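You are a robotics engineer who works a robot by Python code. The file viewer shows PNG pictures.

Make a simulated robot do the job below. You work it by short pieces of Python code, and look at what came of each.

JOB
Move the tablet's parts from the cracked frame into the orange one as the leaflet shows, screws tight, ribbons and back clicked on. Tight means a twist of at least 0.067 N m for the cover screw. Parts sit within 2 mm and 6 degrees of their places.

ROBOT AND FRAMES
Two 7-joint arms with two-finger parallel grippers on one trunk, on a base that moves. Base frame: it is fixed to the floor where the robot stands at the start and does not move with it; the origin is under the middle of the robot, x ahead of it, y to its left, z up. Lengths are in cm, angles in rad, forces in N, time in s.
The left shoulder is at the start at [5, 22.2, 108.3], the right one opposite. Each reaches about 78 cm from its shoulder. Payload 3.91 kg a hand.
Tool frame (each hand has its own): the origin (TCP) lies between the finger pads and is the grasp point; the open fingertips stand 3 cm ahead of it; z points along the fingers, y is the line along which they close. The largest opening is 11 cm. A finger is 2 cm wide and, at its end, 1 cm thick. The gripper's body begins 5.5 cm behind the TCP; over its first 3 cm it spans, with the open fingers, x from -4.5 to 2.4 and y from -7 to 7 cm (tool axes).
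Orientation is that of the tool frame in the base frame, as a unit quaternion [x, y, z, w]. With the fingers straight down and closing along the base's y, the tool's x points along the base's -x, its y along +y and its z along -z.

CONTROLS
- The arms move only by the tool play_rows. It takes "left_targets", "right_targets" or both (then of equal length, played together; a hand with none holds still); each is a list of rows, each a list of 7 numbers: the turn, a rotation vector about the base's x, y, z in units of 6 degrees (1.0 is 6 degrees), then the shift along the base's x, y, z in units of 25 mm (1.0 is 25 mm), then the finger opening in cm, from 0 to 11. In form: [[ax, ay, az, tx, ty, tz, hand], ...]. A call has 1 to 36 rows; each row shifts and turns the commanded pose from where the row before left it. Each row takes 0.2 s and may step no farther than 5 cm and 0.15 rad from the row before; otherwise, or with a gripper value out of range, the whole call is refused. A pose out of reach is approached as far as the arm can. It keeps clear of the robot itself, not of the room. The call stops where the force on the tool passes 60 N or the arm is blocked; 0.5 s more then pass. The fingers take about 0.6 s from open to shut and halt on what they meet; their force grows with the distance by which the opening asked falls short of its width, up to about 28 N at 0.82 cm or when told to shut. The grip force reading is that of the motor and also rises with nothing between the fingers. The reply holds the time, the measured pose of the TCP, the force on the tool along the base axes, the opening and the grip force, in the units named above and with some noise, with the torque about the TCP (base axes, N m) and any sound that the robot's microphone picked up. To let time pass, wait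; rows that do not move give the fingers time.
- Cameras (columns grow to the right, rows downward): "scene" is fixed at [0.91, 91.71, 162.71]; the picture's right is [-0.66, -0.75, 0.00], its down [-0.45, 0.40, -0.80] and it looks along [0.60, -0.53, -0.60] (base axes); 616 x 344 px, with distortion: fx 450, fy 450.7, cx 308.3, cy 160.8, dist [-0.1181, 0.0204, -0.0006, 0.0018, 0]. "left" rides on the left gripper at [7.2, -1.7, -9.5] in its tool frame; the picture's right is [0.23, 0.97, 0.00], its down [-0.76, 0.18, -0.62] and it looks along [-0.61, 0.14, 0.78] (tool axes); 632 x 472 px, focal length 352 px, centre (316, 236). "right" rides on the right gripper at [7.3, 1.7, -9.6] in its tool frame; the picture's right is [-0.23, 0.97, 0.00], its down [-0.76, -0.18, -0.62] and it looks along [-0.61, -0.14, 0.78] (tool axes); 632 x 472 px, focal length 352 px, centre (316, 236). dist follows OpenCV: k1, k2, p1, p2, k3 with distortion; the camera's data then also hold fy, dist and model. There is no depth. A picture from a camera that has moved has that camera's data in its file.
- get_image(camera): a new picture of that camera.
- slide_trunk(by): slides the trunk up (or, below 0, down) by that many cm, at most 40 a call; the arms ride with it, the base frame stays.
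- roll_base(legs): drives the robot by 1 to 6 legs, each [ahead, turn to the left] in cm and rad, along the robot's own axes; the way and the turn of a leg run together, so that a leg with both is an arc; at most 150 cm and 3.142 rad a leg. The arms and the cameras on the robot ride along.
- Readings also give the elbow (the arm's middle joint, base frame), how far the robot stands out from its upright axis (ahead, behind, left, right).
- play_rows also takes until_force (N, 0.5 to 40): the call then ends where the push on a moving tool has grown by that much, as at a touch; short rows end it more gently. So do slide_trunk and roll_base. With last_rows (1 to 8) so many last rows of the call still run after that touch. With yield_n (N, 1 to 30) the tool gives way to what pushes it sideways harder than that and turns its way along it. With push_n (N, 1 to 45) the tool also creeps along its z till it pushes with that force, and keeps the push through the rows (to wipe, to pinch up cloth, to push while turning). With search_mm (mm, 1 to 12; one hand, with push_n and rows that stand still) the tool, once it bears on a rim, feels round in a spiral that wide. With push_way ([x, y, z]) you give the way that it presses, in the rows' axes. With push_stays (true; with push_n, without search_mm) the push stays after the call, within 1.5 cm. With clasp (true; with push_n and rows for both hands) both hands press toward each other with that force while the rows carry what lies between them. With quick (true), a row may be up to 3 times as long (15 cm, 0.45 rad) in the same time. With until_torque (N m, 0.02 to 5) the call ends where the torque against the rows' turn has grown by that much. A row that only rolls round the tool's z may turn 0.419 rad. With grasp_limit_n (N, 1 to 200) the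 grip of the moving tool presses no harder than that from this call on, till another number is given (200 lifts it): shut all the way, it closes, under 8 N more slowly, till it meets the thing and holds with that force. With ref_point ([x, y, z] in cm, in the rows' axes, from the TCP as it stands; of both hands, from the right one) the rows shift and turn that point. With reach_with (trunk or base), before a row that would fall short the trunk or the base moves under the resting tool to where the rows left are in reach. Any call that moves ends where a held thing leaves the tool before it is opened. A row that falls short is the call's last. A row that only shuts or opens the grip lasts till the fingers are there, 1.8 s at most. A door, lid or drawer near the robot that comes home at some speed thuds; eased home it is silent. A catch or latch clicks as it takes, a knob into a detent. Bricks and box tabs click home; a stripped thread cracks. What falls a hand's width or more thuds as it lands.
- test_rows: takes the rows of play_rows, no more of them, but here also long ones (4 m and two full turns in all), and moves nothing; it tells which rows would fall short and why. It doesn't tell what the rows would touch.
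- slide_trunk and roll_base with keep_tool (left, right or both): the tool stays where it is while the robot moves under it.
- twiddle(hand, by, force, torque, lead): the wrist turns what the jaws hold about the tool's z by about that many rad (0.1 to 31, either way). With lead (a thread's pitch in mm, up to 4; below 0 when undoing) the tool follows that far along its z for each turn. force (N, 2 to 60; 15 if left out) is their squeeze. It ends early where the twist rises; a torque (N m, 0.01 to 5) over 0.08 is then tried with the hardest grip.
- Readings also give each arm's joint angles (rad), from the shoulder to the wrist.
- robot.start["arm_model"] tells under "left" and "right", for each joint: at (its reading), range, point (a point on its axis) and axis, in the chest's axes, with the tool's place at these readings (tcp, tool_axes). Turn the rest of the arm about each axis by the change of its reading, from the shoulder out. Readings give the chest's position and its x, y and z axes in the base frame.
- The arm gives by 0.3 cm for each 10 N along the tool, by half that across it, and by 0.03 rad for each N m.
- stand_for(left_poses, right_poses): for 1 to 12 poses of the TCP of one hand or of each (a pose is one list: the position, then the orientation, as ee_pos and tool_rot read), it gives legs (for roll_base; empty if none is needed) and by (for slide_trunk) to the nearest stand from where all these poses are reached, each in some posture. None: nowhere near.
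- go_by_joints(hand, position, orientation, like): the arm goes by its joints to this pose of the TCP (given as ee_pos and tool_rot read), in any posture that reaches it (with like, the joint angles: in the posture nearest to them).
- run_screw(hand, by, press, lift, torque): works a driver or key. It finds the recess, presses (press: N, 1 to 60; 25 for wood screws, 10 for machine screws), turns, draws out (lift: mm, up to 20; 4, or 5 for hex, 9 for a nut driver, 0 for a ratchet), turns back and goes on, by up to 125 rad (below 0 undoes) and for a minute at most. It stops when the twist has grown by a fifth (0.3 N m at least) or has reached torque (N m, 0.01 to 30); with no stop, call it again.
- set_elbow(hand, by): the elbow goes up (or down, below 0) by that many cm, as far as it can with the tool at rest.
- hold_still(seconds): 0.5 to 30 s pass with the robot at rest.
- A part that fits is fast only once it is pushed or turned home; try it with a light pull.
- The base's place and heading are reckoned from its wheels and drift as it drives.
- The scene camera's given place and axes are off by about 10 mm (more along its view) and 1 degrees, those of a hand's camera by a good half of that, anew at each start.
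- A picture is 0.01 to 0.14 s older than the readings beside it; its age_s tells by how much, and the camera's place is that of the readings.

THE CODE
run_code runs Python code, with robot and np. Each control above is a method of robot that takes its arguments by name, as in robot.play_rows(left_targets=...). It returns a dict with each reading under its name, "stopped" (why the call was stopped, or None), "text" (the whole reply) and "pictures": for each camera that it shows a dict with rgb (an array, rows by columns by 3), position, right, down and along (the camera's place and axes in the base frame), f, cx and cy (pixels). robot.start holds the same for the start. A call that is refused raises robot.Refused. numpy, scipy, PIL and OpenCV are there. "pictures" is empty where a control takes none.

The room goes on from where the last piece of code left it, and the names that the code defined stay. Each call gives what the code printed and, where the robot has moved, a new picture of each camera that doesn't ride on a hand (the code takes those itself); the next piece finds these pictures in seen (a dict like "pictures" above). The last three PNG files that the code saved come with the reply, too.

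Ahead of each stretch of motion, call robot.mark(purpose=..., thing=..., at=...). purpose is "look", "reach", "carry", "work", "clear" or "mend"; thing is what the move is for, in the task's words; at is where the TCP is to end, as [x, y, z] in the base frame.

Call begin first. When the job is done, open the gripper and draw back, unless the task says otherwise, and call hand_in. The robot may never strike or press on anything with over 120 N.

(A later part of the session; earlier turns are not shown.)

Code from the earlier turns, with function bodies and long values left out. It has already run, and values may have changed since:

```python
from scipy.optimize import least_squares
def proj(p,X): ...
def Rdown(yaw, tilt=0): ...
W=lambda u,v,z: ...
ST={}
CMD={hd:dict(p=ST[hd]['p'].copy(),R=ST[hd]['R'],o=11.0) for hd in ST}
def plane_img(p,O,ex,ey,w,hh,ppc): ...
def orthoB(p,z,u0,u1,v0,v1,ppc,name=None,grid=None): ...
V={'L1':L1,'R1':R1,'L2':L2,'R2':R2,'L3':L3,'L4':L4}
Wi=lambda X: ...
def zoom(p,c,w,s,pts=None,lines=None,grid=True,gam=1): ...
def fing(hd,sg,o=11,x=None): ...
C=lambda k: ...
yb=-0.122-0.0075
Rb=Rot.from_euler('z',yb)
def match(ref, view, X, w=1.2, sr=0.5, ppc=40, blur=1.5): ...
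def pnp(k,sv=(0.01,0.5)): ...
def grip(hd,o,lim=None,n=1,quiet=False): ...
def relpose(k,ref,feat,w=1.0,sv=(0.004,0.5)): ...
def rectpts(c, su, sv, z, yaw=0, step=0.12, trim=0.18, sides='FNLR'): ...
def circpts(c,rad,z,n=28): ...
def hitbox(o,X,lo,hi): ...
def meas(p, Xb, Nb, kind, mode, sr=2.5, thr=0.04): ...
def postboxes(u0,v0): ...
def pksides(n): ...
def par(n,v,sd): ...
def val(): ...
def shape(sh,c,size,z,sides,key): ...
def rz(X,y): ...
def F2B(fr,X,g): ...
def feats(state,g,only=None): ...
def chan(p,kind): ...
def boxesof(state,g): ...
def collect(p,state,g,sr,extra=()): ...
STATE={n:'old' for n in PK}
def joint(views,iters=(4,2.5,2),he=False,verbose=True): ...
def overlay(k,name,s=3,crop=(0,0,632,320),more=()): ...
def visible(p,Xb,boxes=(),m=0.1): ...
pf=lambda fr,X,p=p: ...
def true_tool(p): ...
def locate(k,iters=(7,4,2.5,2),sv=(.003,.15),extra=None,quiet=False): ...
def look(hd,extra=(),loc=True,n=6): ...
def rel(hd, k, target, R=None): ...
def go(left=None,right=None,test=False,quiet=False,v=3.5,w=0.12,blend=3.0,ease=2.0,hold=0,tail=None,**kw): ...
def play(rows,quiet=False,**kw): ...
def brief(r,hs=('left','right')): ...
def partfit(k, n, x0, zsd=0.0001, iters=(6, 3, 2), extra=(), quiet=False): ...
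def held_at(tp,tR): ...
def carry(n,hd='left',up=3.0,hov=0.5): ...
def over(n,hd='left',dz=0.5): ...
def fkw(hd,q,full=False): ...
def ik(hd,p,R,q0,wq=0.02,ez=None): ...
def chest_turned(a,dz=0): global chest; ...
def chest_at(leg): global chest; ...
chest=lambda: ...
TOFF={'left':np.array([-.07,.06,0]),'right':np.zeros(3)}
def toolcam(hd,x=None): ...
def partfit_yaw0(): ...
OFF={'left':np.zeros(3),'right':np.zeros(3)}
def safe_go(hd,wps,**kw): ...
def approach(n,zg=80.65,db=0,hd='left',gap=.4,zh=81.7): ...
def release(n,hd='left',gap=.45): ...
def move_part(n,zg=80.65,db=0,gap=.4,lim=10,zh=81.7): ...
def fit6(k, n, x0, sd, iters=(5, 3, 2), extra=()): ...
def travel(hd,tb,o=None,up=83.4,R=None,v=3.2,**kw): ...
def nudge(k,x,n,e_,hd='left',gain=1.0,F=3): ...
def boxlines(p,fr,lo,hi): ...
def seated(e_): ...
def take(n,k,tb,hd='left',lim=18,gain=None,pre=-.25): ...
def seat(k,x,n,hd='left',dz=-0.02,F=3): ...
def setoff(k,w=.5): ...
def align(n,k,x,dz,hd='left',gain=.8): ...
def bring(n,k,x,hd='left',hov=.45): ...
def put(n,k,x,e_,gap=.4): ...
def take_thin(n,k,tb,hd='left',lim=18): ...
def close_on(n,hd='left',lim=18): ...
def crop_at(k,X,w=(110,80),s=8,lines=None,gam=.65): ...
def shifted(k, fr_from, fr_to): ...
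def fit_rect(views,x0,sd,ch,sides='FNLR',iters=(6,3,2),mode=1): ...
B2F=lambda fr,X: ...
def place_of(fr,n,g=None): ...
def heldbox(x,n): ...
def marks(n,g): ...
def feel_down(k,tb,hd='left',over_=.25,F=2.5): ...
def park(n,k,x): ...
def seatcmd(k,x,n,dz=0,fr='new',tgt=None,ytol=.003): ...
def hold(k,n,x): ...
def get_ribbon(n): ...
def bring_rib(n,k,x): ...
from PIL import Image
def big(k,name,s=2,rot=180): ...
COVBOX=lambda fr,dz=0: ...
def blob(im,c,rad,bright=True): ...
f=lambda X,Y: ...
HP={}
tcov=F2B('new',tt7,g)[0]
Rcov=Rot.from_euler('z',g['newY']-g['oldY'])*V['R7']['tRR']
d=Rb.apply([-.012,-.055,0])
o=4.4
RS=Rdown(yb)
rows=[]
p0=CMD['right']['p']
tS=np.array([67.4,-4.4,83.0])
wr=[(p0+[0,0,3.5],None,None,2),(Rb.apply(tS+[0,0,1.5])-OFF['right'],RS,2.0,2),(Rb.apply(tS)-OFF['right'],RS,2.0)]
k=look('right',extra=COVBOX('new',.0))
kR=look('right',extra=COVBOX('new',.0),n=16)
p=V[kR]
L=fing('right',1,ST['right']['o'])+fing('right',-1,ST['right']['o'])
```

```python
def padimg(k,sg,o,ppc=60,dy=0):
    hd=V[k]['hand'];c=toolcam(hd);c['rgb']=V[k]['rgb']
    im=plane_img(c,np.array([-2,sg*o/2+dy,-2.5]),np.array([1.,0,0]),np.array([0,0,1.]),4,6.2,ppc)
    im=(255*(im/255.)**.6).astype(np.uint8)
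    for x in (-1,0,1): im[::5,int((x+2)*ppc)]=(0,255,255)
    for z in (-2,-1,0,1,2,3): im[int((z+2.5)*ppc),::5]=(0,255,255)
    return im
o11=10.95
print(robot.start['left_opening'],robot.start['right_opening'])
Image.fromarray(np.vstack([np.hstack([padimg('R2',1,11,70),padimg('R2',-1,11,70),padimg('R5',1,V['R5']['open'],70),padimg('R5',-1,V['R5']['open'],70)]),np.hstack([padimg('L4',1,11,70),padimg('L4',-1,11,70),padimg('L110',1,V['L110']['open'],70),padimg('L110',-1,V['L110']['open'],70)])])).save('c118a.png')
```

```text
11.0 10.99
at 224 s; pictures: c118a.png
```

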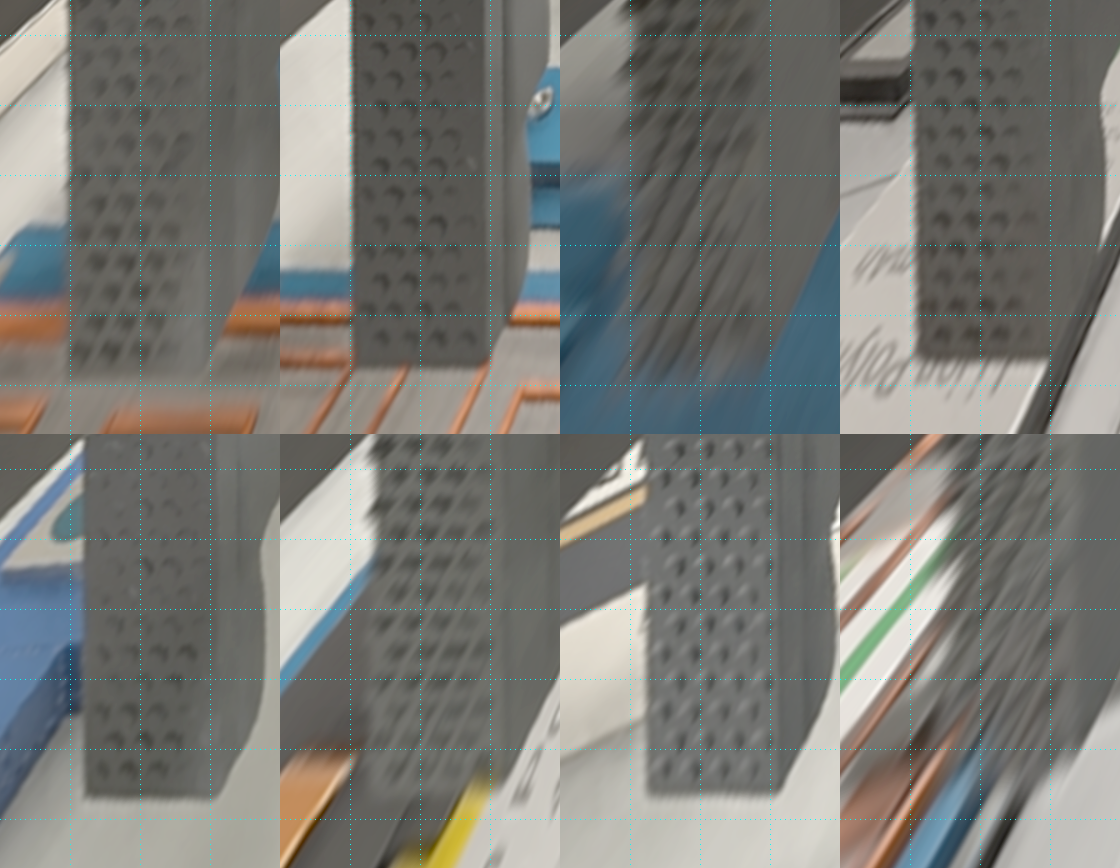

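```python
from scipy.ndimage import map_coordinates,gaussian_filter,gaussian_filter1d
def edge_pts(k,A,B,nrm,n=12,sr=3):
    # edge near segment A-B (tool frame), strongest colour gradient across it
    hd=V[k]['hand'];c=toolcam(hd);P=np.linspace(A,B,n);uv=proj(c,P);t=uv[-1]-uv[0];t/=np.linalg.norm(t);nn=np.array([t[1],-t[0]])
    s=np.arange(-sr-2,sr+2.01,.1);im=V[k]['rgb'].astype(float);out=[]
    for q in uv:
        pr=np.array([np.mean([map_coordinates(im[...,ch],[q[1]+s*nn[1]+j*t[1],q[0]+s*nn[0]+j*t[0]],order=1) for j in (-.7,0,.7)],0) for ch in range(3)])
        gr=np.linalg.norm(gaussian_filter1d(pr,5,axis=1,order=1),axis=0);gr[np.abs(s)>sr]=0;i=gr.argmax()
        if gr[i]>.5 and abs(s[i])<sr-.15: out.append(q+s[i]*nn)
    return np.array(out),nn
TOFF['right']=np.zeros(3)
def padfit(hd,views,x0):
    x=np.array(x0,float)
    for sr in (3,2):
        D=[]
        for k,o,sgs in views:
            for sg in sgs:
                def seg(x,kind,o=o,sg=sg):
                    y=sg*(o/2+x[3])+x[1]
                    if kind=='b': return np.array([x[0]-.7,y,x[2]]),np.array([x[0]+.7,y,x[2]])
                    if kind=='f': return np.array([x[0]-x[4],y,-1.5]),np.array([x[0]-x[4],y,x[2]-.3])
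                    if kind=='n': return np.array([x[0]+x[4],y,-1.5]),np.array([x[0]+x[4],y,x[2]-.3])
                for kind in ('bfn' if o>10 else 'bf' if o>5 else 'b'):
                    q,nn=edge_pts(k,*seg(x,kind),None,sr=sr)
                    if len(q)>3: D.append((k,sg,kind,seg,q))
        c=toolcam(hd)
        def res(x,sep=False):
            o=[]
            for k,sg,kind,seg,q in D:
                a,b=proj(c,np.array(seg(x,kind)));t=(b-a)/np.linalg.norm(b-a);o.append((q-a)@np.array([t[1],-t[0]]))
            return o if sep else np.concatenate(o)
        s=least_squares(res,x,loss='cauchy',f_scale=.3);x=s.x
    print(hd,'x0,y0,ztip,delta,w',x.round(3));print([(d[0],d[1],d[2],len(r),round(float(np.median(r)),2)) for d,r in zip(D,res(x,True))])
    return x
xr_=padfit('right',[('R1',11,(1,-1)),('R2',11,(1,-1)),('R5',V['R5']['open'],(-1,)),('R115',6.12,(-1,)),('R117',2.03,(-1,))],[-.16,-.055,3,.11,.97])
xl_=padfit('left',[('L1',11,(1,-1)),('L4',11,(1,-1)),('L110',7.95,(1,)),('L107',3.9,(1,)),('L102',3.92,(1,))],[0,0,2.95,.11,.97])
```

```text
right x0,y0,ztip,delta,w [-0.17 -0.05  3.04  0.1   0.98]
[('R1', 1, 'b', 11, 0.12), ('R1', 1, 'f', 10, -0.09), ('R1', 1, 'n', 10, -0.63), ('R1', -1, 'b', 12, 0.22), ('R1', -1, 'f', 11, -0.27), ('R1', -1, 'n', 12, -0.05), ('R2', 1, 'b', 12, 0.22), ('R2', 1, 'f', 12, -0.14), ('R2', 1, 'n', 5, -0.73), ('R2', -1, 'b', 12, 0.02), ('R2', -1, 'f', 11, 0.03), ('R2', -1, 'n', 11, 0.05), ('R5', -1, 'b', 12, -0.1), ('R5', -1, 'f', 12, -0.19), ('R115', -1, 'b', 12, -0.15), ('R115', -1, 'f', 12, -0.09), ('R117', -1, 'b', 12, 0.18)]
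left x0,y0,ztip,delta,w [0.07 0.01 2.86 0.07 0.97]
[('L1', 1, 'b', 12, -0.0), ('L1', 1, 'f', 11, -0.1), ('L1', 1, 'n', 10, -0.31), ('L1', -1, 'b', 12, 0.02), ('L1', -1, 'f', 9, 0.32), ('L1', -1, 'n', 11, 1.16), ('L4', 1, 'b', 12, -0.1), ('L4', 1, 'f', 12, 0.1), ('L4', 1, 'n', 8, -0.11), ('L4', -1, 'b', 12, -0.38), ('L4', -1, 'f', 10, 0.01), ('L4', -1, 'n', 8, -0.29), ('L110', 1, 'b', 12, 0.1), ('L110', 1, 'f', 10, 0.1), ('L107', 1, 'b', 11, 0.0), ('L102', 1, 'b', 10, -0.05)]
at 224 s; pictures: none, as the robot has not moved
```

```python
TOFF['right']=np.array([-.17,-.05,.06])
locate(kR);locate('R2');locate('R1')
ims=[]
for z in (77.3,77.8):
    ims.append(np.hstack([orthoB(C(kk),z,60,70.5,-7,-2,70,grid=1) for kk in ['R1','R2',kR]]))
Image.fromarray(ims[0]).save('c119a.png');Image.fromarray(ims[1]).save('c119b.png')
print([Wi(C(kk)['position']) for kk in ['R1','R2',kR]])
```

```text
R117 n 126 med px 0.11 TCP [67.34 -4.68 82.85] rot [ 0.25 -0.13 89.74] vs cmd [-0.21 -0.36  0.02] vs pic [-0.1  -0.37  0.02]
R2 n 1014 med px 0.07 TCP [59.84 14.46 92.86] rot [-0.14 -0.28 90.59] vs cmd  vs pic [ 0.05 -0.23 -0.1 ]
R1 n 889 med px 0.07 TCP [ 66.01  19.74 108.72] rot [-0.09 -0.24 91.06] vs cmd  vs pic [-0.06 -0.09  0.06]
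[array([ 59.1 ,  21.42, 118.49]), array([ 52.93,  16.2 , 102.62]), array([60.52, -2.87, 92.66])]
at 224 s; pictures: c119a.png, c119b.png
```

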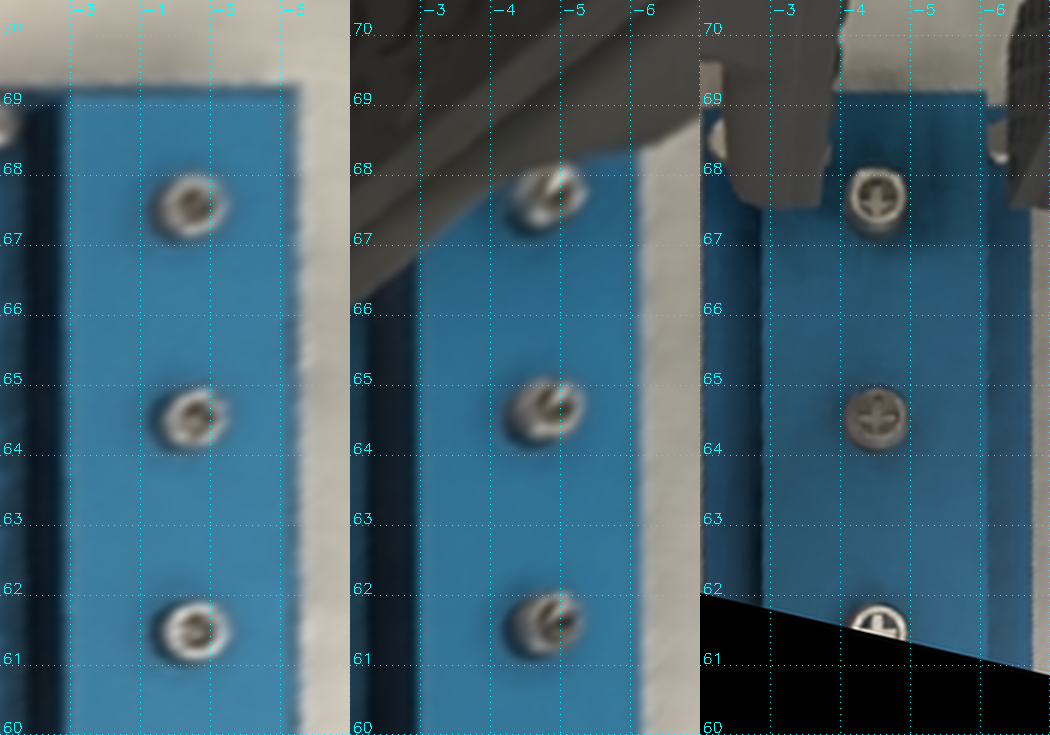

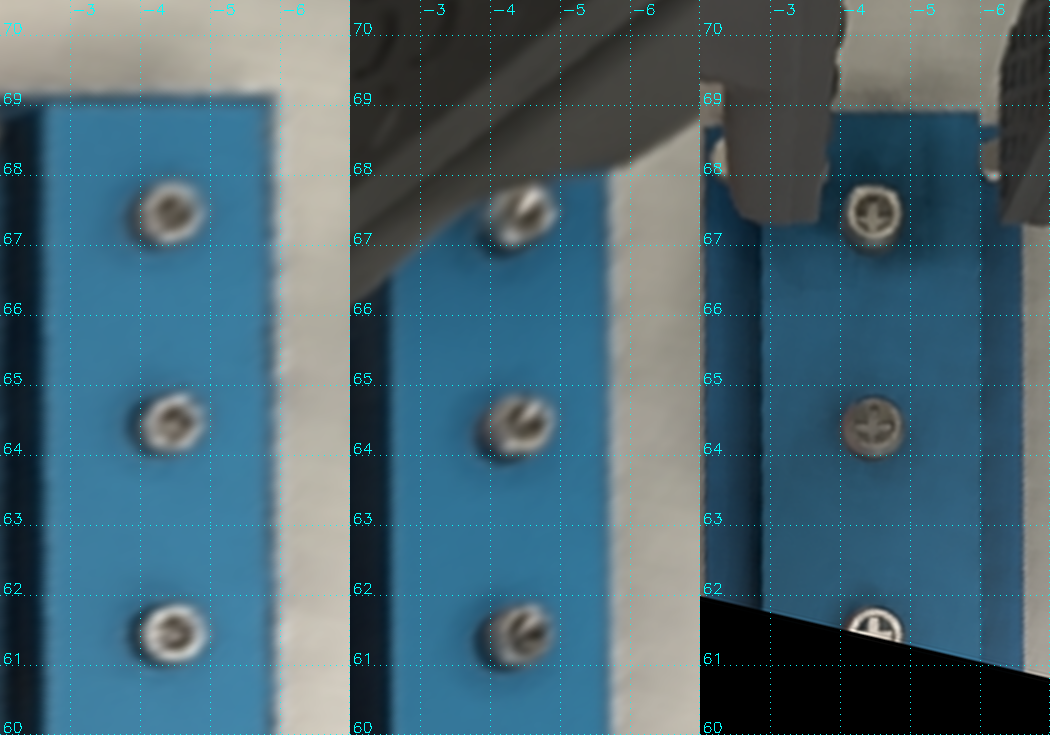

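```python
SCR=[np.array([67.45-3.007*i,-4.47]) for i in range(4)]
k=kR;setoff(k,1.)
c,Rc=rel('right',k,np.r_[SCR[0],80.72],RS)
print(Wi(c-CMD['right']['p']),np.degrees(Wi((Rc*CMD['right']['R'].inv()).as_rotvec())))
r=go(right=[(c+[0,0,.7],Rc,1.7,.3),(c,Rc,1.7)],v=.55,ease=1,until_force=3)
k=look('right',extra=COVBOX('new',.0),n=10)
def cyl(c,r,z,n=40): return circpts(c,r,z,n)[0]
def showscrew(k,c,ztop,name,H=.45,R=.41,w=(110,80),s=11,more=()):
    p=C(k);uv=proj(p,Rb.apply(np.r_[c,ztop-H/2]));uv=np.ravel(uv)
    L=[proj(p,Rb.apply(np.vstack([cyl(c,r_,z_),cyl(c,r_,z_)[:1]]))) for r_,z_ in [(R-.08,ztop),(R,ztop-H)]]+list(more)
    a=zoom(V[k],uv,w,s,lines=L,gam=.75)[::-1,::-1]
    if name: Image.fromarray(a).save(name)
    return a
showscrew(k,SCR[0],77.8,'c120a.png');overlay(k,'c120b.png',2)
```

```text
[ 0.11  0.21 -2.13] [-0.25 -0.08  0.26]
right read [67.54 -4.04 80.54] F [ 0.3  0.7 -0.2] T [-0.02, -0.01, 0.03] open 1.69 gf 0.0 t 225.4
R118 n 120 med px 0.11 TCP [67.41 -4.37 80.79] rot [-0.19  0.28 90.21] vs cmd [-0.25 -0.27  0.08] vs pic [-0.09 -0.34  0.1 ]
at 225 s; pictures: scene, c120a.png, c120b.png
```

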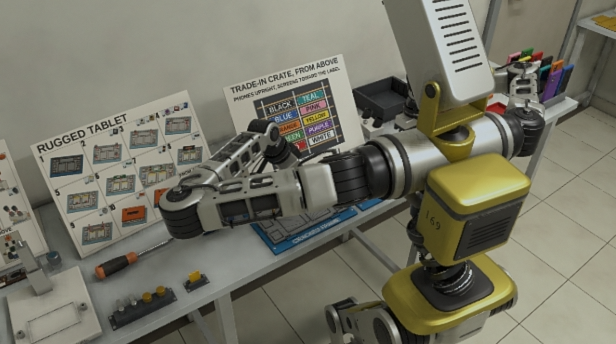

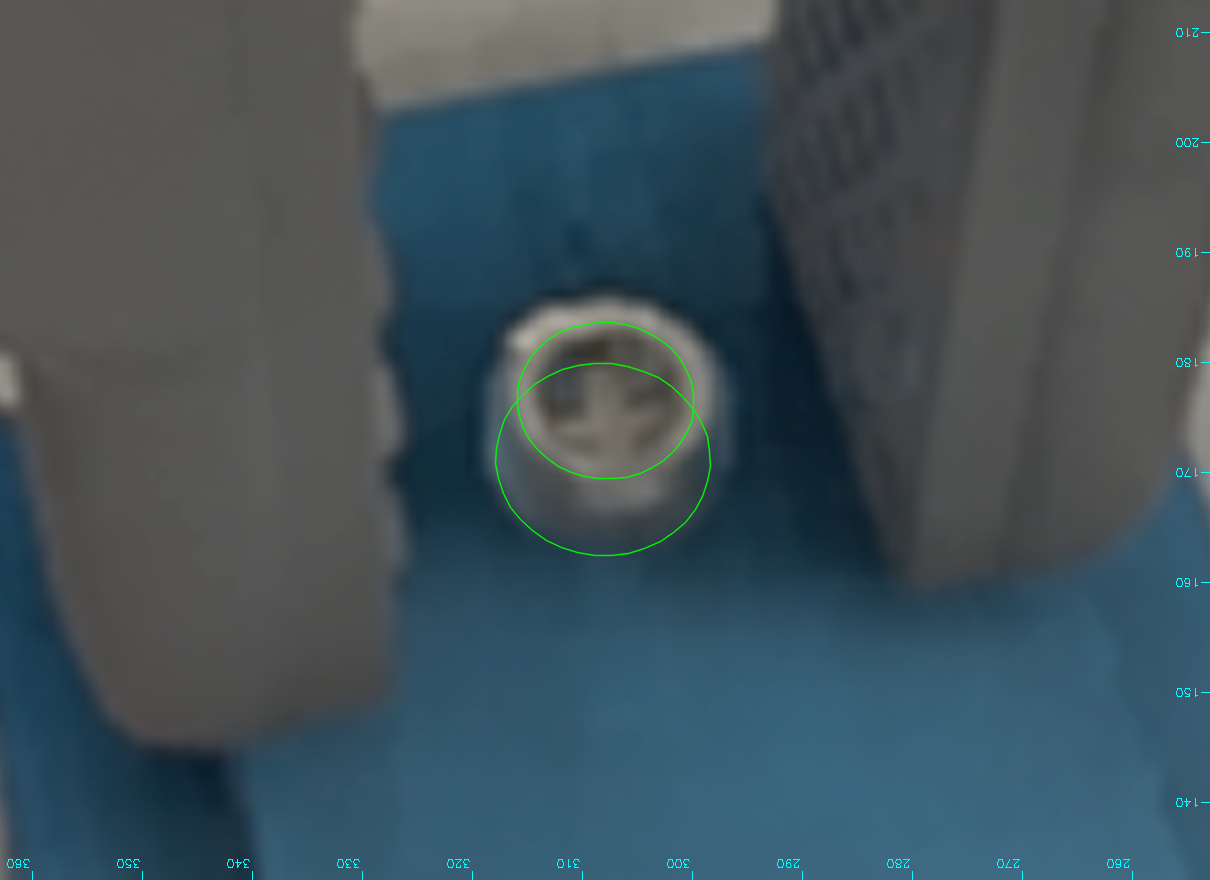

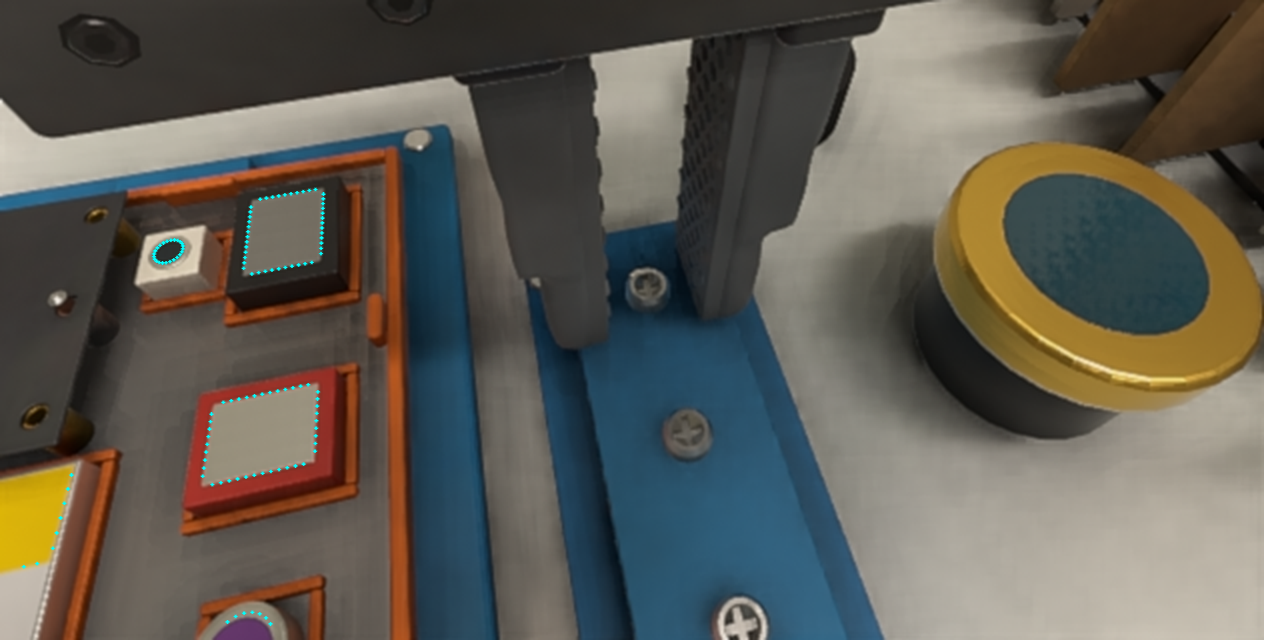

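```python
SCR=[np.array([67.48-3.015*i,-4.48]) for i in range(4)]
e_=np.r_[SCR[0],80.48]-Wi(V[k]['tt']);print(e_)
d=Rb.apply(e_*[.8,.75,1])
r=play({'right':[[0,0,0,d[0]/2.5,d[1]/2.5,d[2]/5,1.7],[0,0,0,0,0,d[2]/5,1.7]]},until_force=2.5)
k=look('right',extra=COVBOX('new',.0),n=10)
showscrew(k,SCR[0],77.8,'c121a.png',R=.45);
```

```text
[ 0.07 -0.11 -0.31]
right read [67.56 -4.3  80.42] F [-0.7 -1.2  0.8] T [0.0, 0.0, 0.02] open 1.68 gf 0.2 t 226.2
R119 n 119 med px 0.1 TCP [67.52 -4.48 80.52] rot [-0.25  0.31 90.21] vs cmd [-0.2  -0.29  0.12] vs pic [-0.18 -0.35  0.11]
at 226 s; pictures: scene, c121a.png
```

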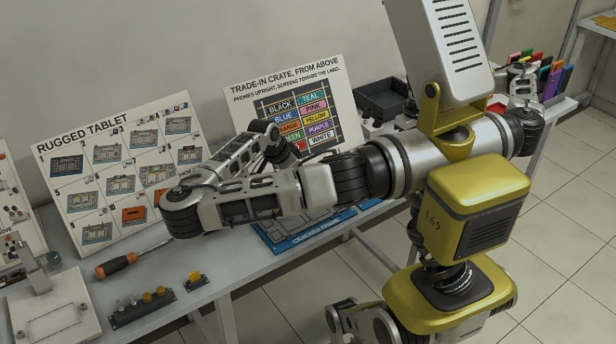

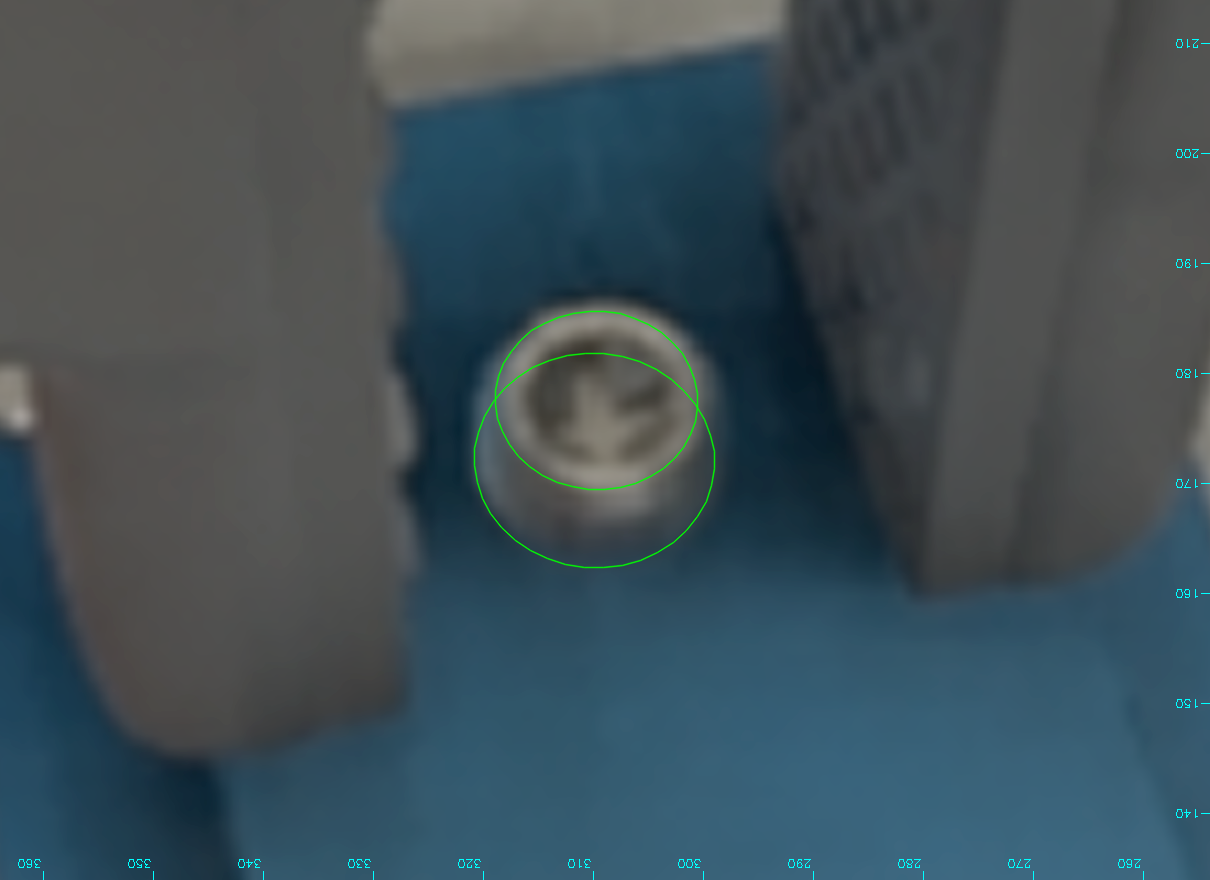

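```python
r=grip('right',0.,200)
k1=look('right',extra=COVBOX('new',.0),n=10)
a=showscrew(k1,SCR[0],77.8,None,R=.45,w=(70,80),s=9)
robot.mark(purpose='carry',thing='screw',at=W(67,6.55,82).tolist())
r=play({'right':[[0,0,0,0,0,dz/2.5,0] for dz in (.15,.3,.45,.5,.4,.2)]},until_force=4)
k=look('right',extra=COVBOX('new',.0),n=12)
tt=Wi(V[k]['tt']);b=showscrew(k,tt[:2],tt[2]-2.72,None,R=.45,w=(70,80),s=9)
Image.fromarray(np.hstack([a,b])).save('c122a.png')
```

```text
right read [67.55 -4.29 80.42] F [-0.4  0.8  0. ] T [0.05, 0.0, -0.02] open 0.8 gf 27.6 t 226.8
R120 n 141 med px 0.15 TCP [67.52 -4.46 80.49] rot [-0.2   0.17 90.27] vs cmd [-0.2  -0.28  0.09] vs pic [-0.17 -0.35  0.09]
right read [67.56 -4.33 82.42] F [-0.7 -0.1  0.2] T [-0.01, -0.01, -0.01] open 0.8 gf 28.3 t 228.4
R121 n 149 med px 0.15 TCP [67.54 -4.52 82.49] rot [-0.24  0.06 90.2 ] vs cmd [-0.18 -0.34  0.09] vs pic [-0.15 -0.33 -0.07]
at 228 s; pictures: scene, c122a.png
```

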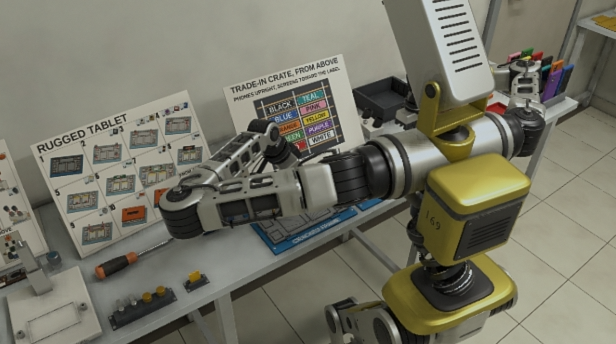

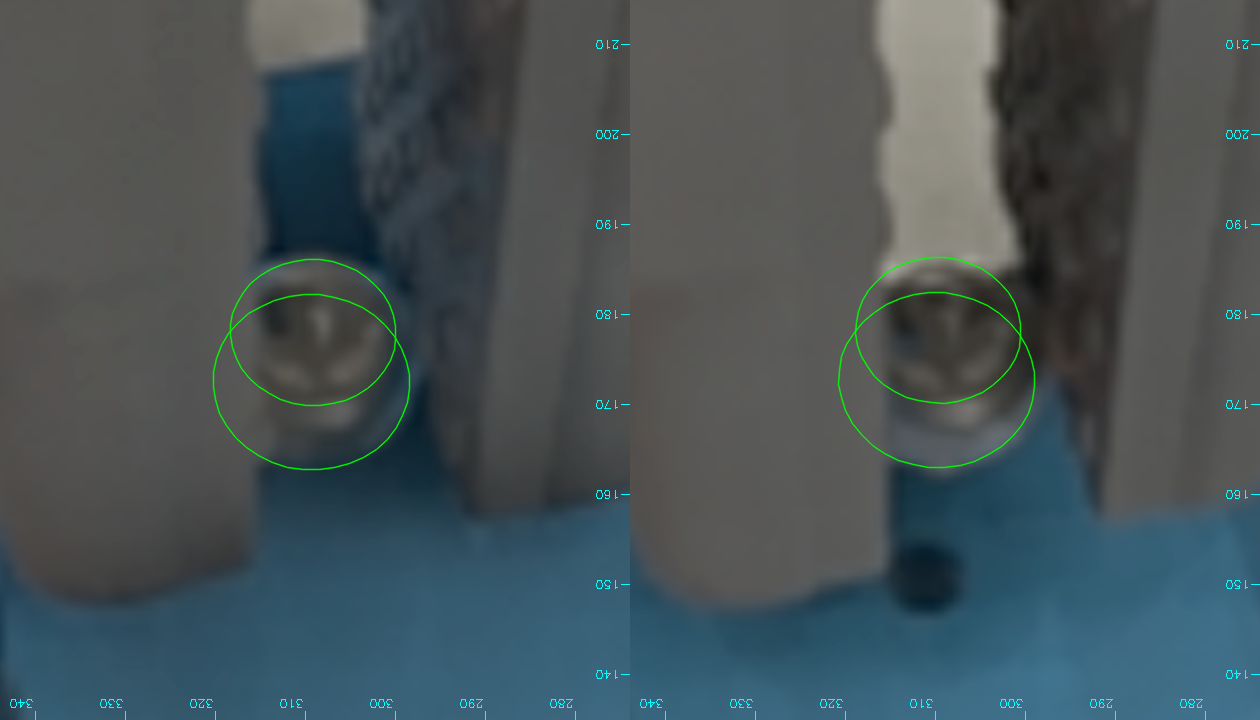

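```python
g=val()
HOLE={nm:F2B('new',[a,b,0],g)[0][:2] for nm,a,b in [('NL',2.303,6.0),('FL',6.6,6.0),('NR',2.303,-6.0),('FR',6.6,-6.0)]}
print(HOLE)
setoff(k,.5);print(OFF)
OFF['right']=Rb.apply([-.08,-.27,.1])
robot.mark(purpose='carry',thing='screw',at=W(*HOLE['NL'],81.9).tolist())
travel('right',np.r_[HOLE['NL'],82.6],up=83.2,v=2.6)
k=look('right',extra=COVBOX('new',.0),n=12);overlay(k,'c123a.png',2)
kl=look('left',extra=COVBOX('new',.0),n=16)
uv=np.ravel(proj(C(kl),W(*HOLE['NL'],79)));print(uv)
Image.fromarray(zoom(V[kl],uv,(100,70),12,gam=.7)[::-1,::-1]).save('c123b.png')
```

```text
{'NL': array([66.96, 18.55]), 'FL': array([71.26, 18.57]), 'NR': array([67.01,  6.55]), 'FR': array([71.3 ,  6.57])}
{'left': array([ 0.03, -0.26,  0.04]), 'right': array([-0.24, -0.32,  0.05])}
right read [66.95 18.83 82.46] F [-0.4  0.8 -0.4] T [-0.01, 0.01, 0.01] open 0.8 gf 28.1 t 231.3
R122 n 385 med px 0.17 TCP [66.95 18.69 82.57] rot [-0.21  0.15 90.18] vs cmd [-0.09 -0.13  0.07] vs pic [-0.09 -0.29  0.  ]
L123 n 727 med px 0.22 TCP [66.06 39.8  87.17] rot [-27.84  -0.28  -0.41] vs cmd [ 0.06 -0.2   0.17] vs pic [ 0.1  -0.01 -0.08]
[299.77 237.32]
at 231 s; pictures: scene, c123a.png, c123b.png
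```

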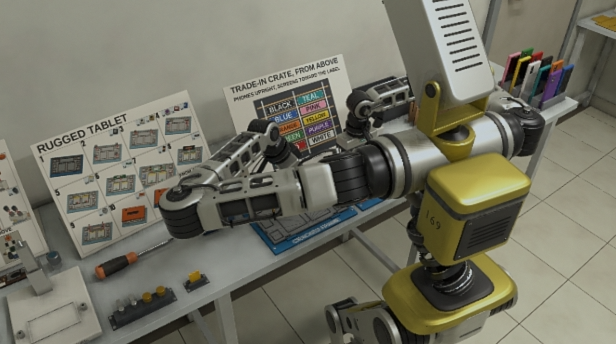

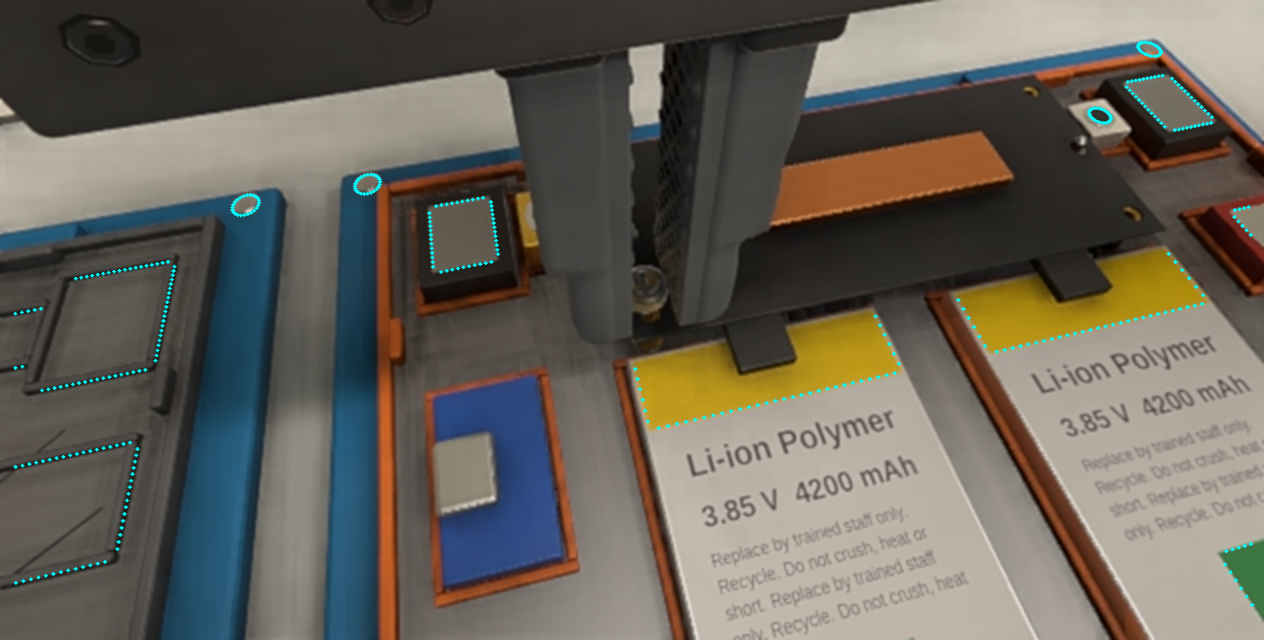

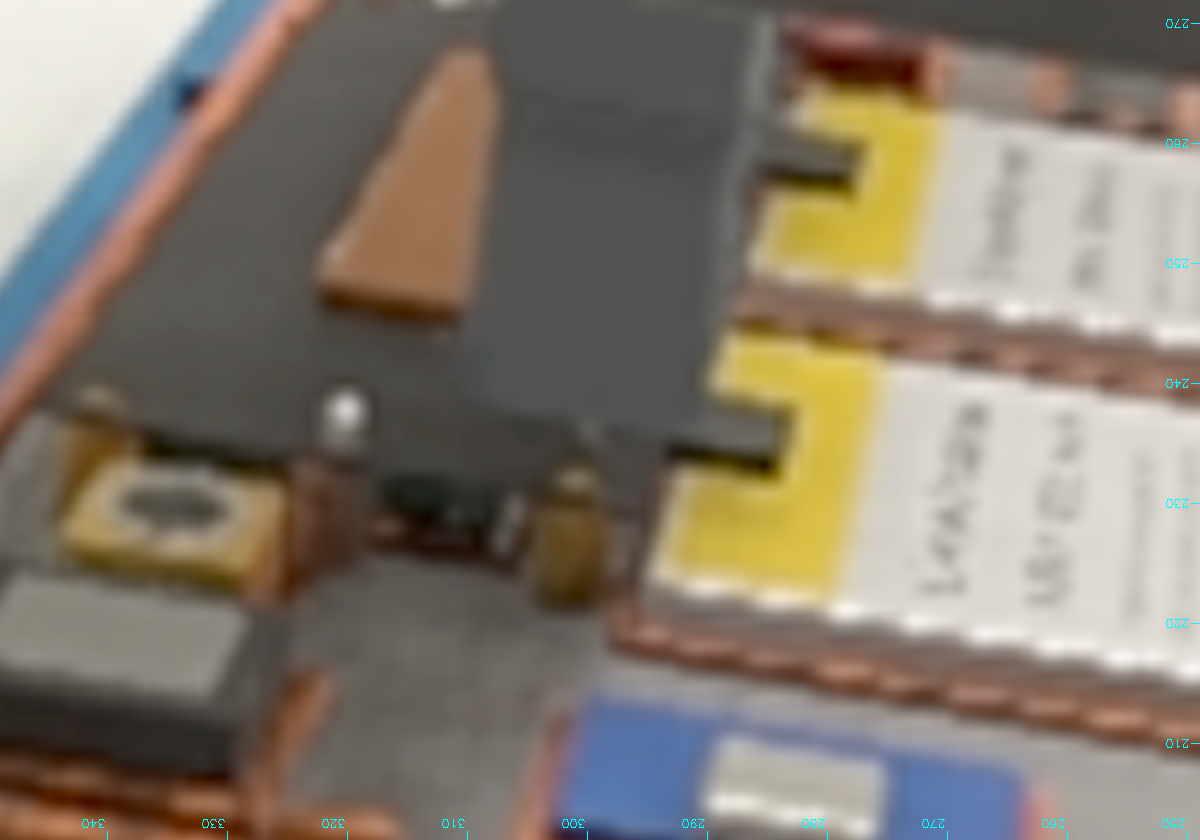

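```python
def ring(p,c,r,z): 
    X=cyl(c,r,z);return proj(p,Rb.apply(np.vstack([X,X[:1]])))
def stretch(a,lo=1,hi=99):
    l,h=np.percentile(a,lo),np.percentile(a,hi);return np.clip((a.astype(float)-l)/(h-l)*255,0,255).astype(np.uint8)
def zoom2(p,c,w,s,lines=(),lo=None,hi=None):
    q=dict(p);x0,y0=int(c[0]-w[0]/2),int(c[1]-w[1]/2);sub=p['rgb'][max(y0,0):y0+w[1],max(x0,0):x0+w[0]]
    l=np.percentile(sub,1) if lo is None else lo;h=np.percentile(sub,97) if hi is None else hi
    q['rgb']=np.clip((p['rgb'].astype(float)-l)/(h-l)*255,0,255).astype(np.uint8)
    return zoom(q,c,w,s,lines=list(lines),grid=False)[::-1,::-1]
tt=Wi(V[k]['tt']);pR=C(k);pL=C(kl)
uvR=np.ravel(proj(pR,W(*HOLE['NL'],79)));uvL=np.ravel(proj(pL,W(*HOLE['NL'],79)))
LR=[ring(pR,HOLE['NL'],.21,78.4),ring(pR,tt[:2],.37,tt[2]-2.69)]
LL=[ring(pL,HOLE['NL'],.21,78.4),ring(pL,tt[:2],.15,tt[2]-3.14-.5),proj(pL,Rb.apply(np.array([[tt[0]-1,tt[1]+1.4,tt[2]-3],[tt[0]+1,tt[1]+1.4,tt[2]-3]])))]
Image.fromarray(np.vstack([np.hstack([zoom2(V[k],uvR,(40,44),14),zoom2(V[k],uvR,(40,44),14,LR)]),np.hstack([zoom2(V[kl],uvL,(28,24),20,hi=130),zoom2(V[kl],uvL,(28,24),20,LL,hi=130)])])).save('c124a.png')
```

```text
at 231 s; pictures: c124a.png
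```

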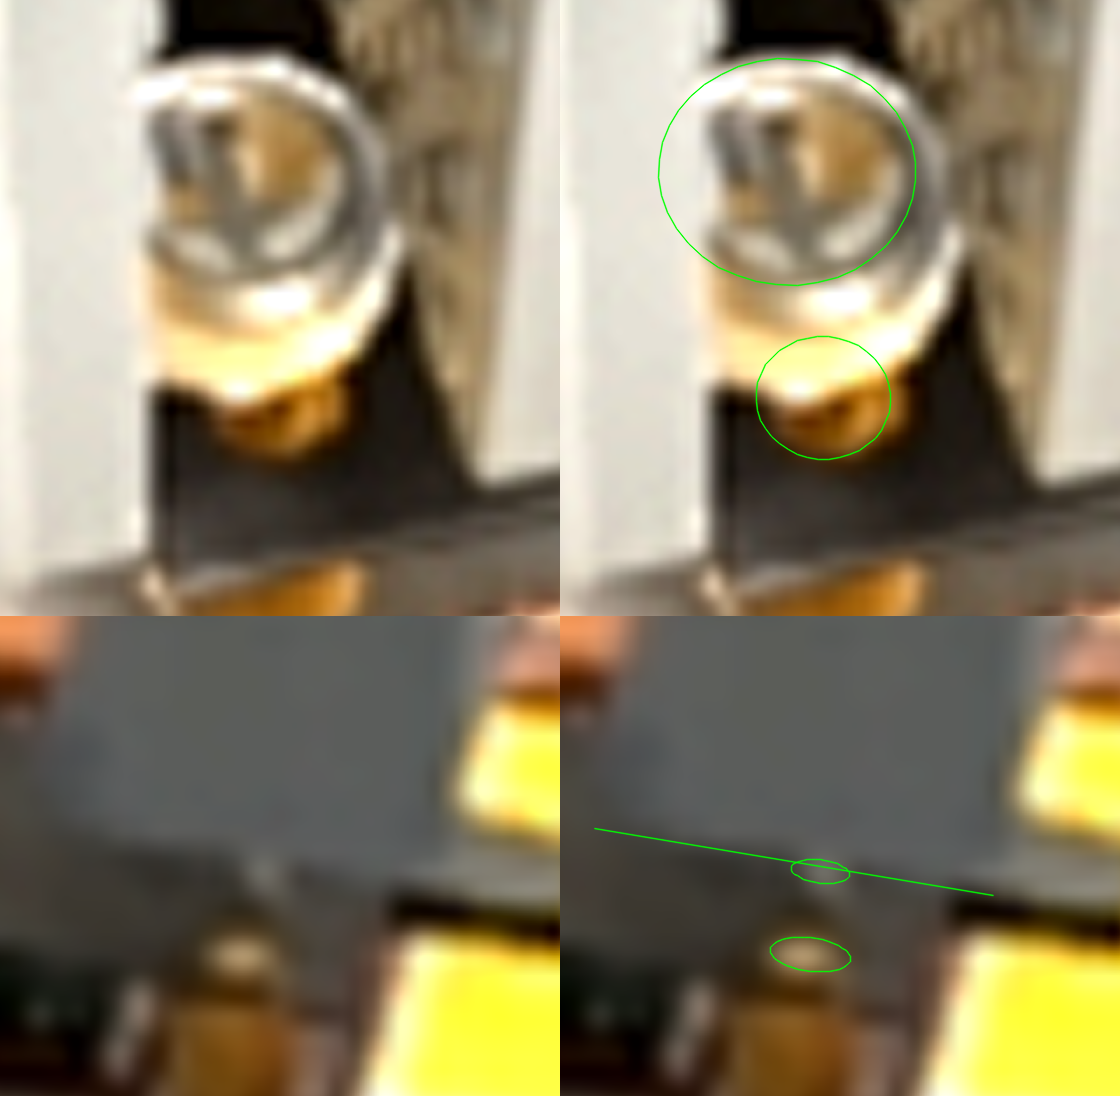

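```python
TOFF['right']=np.array([-.17,-.088,.06])
locate(k)
aim=HOLE['NL']+[0,-.015]
def step_to(k,tb,o,gain=.75,uf=2.5,hd='right',n=1):
    e_=np.array(tb)-Wi(V[k]['tt']);d=Rb.apply(e_*[gain,gain,1]);print('  step',e_.round(3))
    rows=[[0,0,0,d[0]/2.5,d[1]/2.5,d[2]/2.5/n,o]]+[[0,0,0,0,0,d[2]/2.5/n,o]]*(n-1)
    return play({hd:rows},until_force=uf)
step_to(k,np.r_[aim,82.25],0)
k=look('right',extra=COVBOX('new',.0),n=10);print(aim-Wi(V[k]['tt'])[:2])
```

```text
R122 n 385 med px 0.17 TCP [66.95 18.65 82.57] rot [-0.21  0.15 90.18] vs cmd [-0.09 -0.17  0.07] vs pic [-0.09 -0.33  0.  ]
  step [ 0.01 -0.12 -0.33]
right read [66.85 18.82 82.13] F [ 0.1 -0.3  0.8] T [0.02, 0.0, 0.02] open 0.8 gf 28.3 t 231.9
R124 n 361 med px 0.17 TCP [66.96 18.49 82.22] rot [-0.18  0.1  90.18] vs cmd [-0.09 -0.24  0.04] vs pic [ 0.03 -0.23 -0.01]
[0.   0.05]
at 232 s; pictures: scene
```

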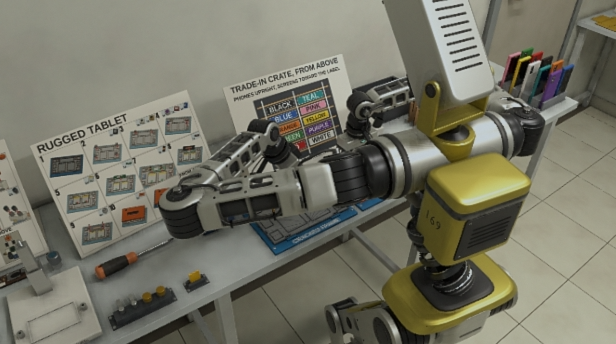

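```python
d=Rb.apply([0,.03,0])
r=play({'right':[[0,0,0,d[0]/2.5,d[1]/2.5,-.05/2.5,0]]+[[0,0,0,0,0,-.06/2.5,0]]*10},until_force=2.0)
print(r['stopped'])
k=look('right',extra=COVBOX('new',.0),n=10);print(aim-Wi(V[k]['tt'])[:2], 'cmd z',CMD['right']['p'][2])
kl=look('left',extra=COVBOX('new',.0),n=16)
def both(k,kl,h,name):
    tt=Wi(V[k]['tt']);pR=C(k);pL=C(kl)
    uvR=np.ravel(proj(pR,W(*h,79)));uvL=np.ravel(proj(pL,W(*h,79)))
    LR=[ring(pR,h,.21,78.4),ring(pR,tt[:2],.37,tt[2]-2.69)]
    LL=[ring(pL,h,.21,78.4),ring(pL,tt[:2],.15,tt[2]-3.14-.57)]
    Image.fromarray(np.vstack([np.hstack([zoom2(V[k],uvR,(40,44),14),zoom2(V[k],uvR,(40,44),14,LR)]),np.hstack([zoom2(V[kl],uvL,(28,24),20,hi=130),zoom2(V[kl],uvL,(28,24),20,LL,hi=130)])])).save(name)
both(k,kl,HOLE['NL'],'c125a.png')
```

```text
right read [66.88 18.65 81.97] F [ 0.  -1.8  0.2] T [0.02, 0.01, 0.01] open 0.8 gf 28.1 t 233.5
   ["stopped in row 5 (right hand): the force on the tool changed by as much as was asked; the commanded pose now lies on the row's line, as far along as the tool got"]
stopped in row 5 (right hand): the force on the tool changed by as much as was asked; the commanded pose now lies on the row's line, as far along as the tool got
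R125 n 355 med px 0.17 TCP [66.93 18.47 82.  ] rot [-0.25  0.07 90.2 ] vs cmd [-0.12 -0.3   0.03] vs pic [-0.18 -0.35 -0.1 ]
[0.03 0.07] cmd z 81.97
L126 n 727 med px 0.22 TCP [66.06 39.82 87.17] rot [-27.84  -0.28  -0.39] vs cmd [ 0.06 -0.18  0.17] vs pic [ 0.1  -0.01 -0.08]
at 233 s; pictures: scene, c125a.png
```

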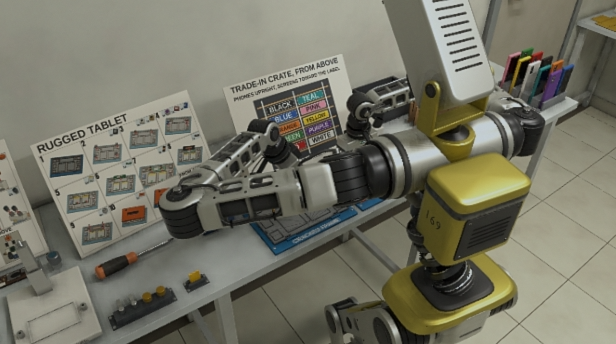

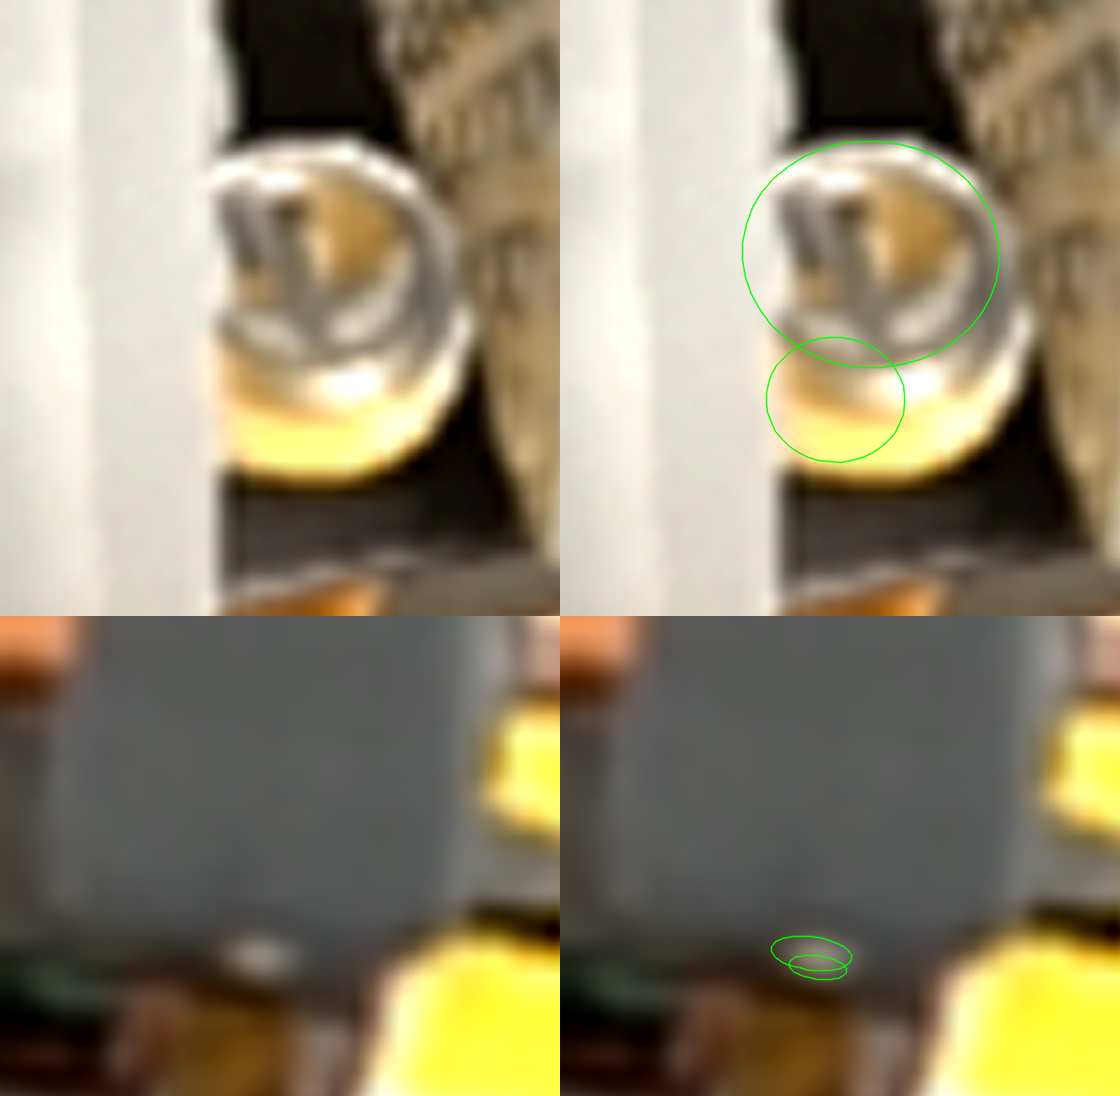

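```python
d=Rb.apply([.03,.08,0])
r=play({'right':[[0,0,0,d[0]/2.5,d[1]/2.5,0,0]]+[[0,0,0,0,0,-.05/2.5,0]]*7},until_force=3.0)
k=look('right',extra=COVBOX('new',.0),n=10);print(HOLE['NL']-Wi(V[k]['tt'])[:2], 'cmd z',CMD['right']['p'][2])
kl=look('left',extra=COVBOX('new',.0),n=16)
both(k,kl,HOLE['NL'],'c126a.png')
```

```text
right read [66.83 18.83 81.89] F [ 0.7 -0.2  1.1] T [-0.04, -0.02, -0.04] open 0.8 gf 27.9 t 234.9
   ["stopped in row 5 (right hand): the force on the tool changed by as much as was asked; the commanded pose now lies on the row's line, as far along as the tool got"]
R127 n 347 med px 0.16 TCP [66.93 18.52 82.  ] rot [-0.26  0.11 90.22] vs cmd [-0.15 -0.32  0.11] vs pic [-0.17 -0.34 -0.11]
[0.04 0.03] cmd z 81.89000000000001
L128 n 733 med px 0.21 TCP [66.05 39.82 87.17] rot [-27.84  -0.28  -0.39] vs cmd [ 0.05 -0.18  0.17] vs pic [ 0.1  -0.   -0.08]
at 235 s; pictures: scene, c126a.png
```

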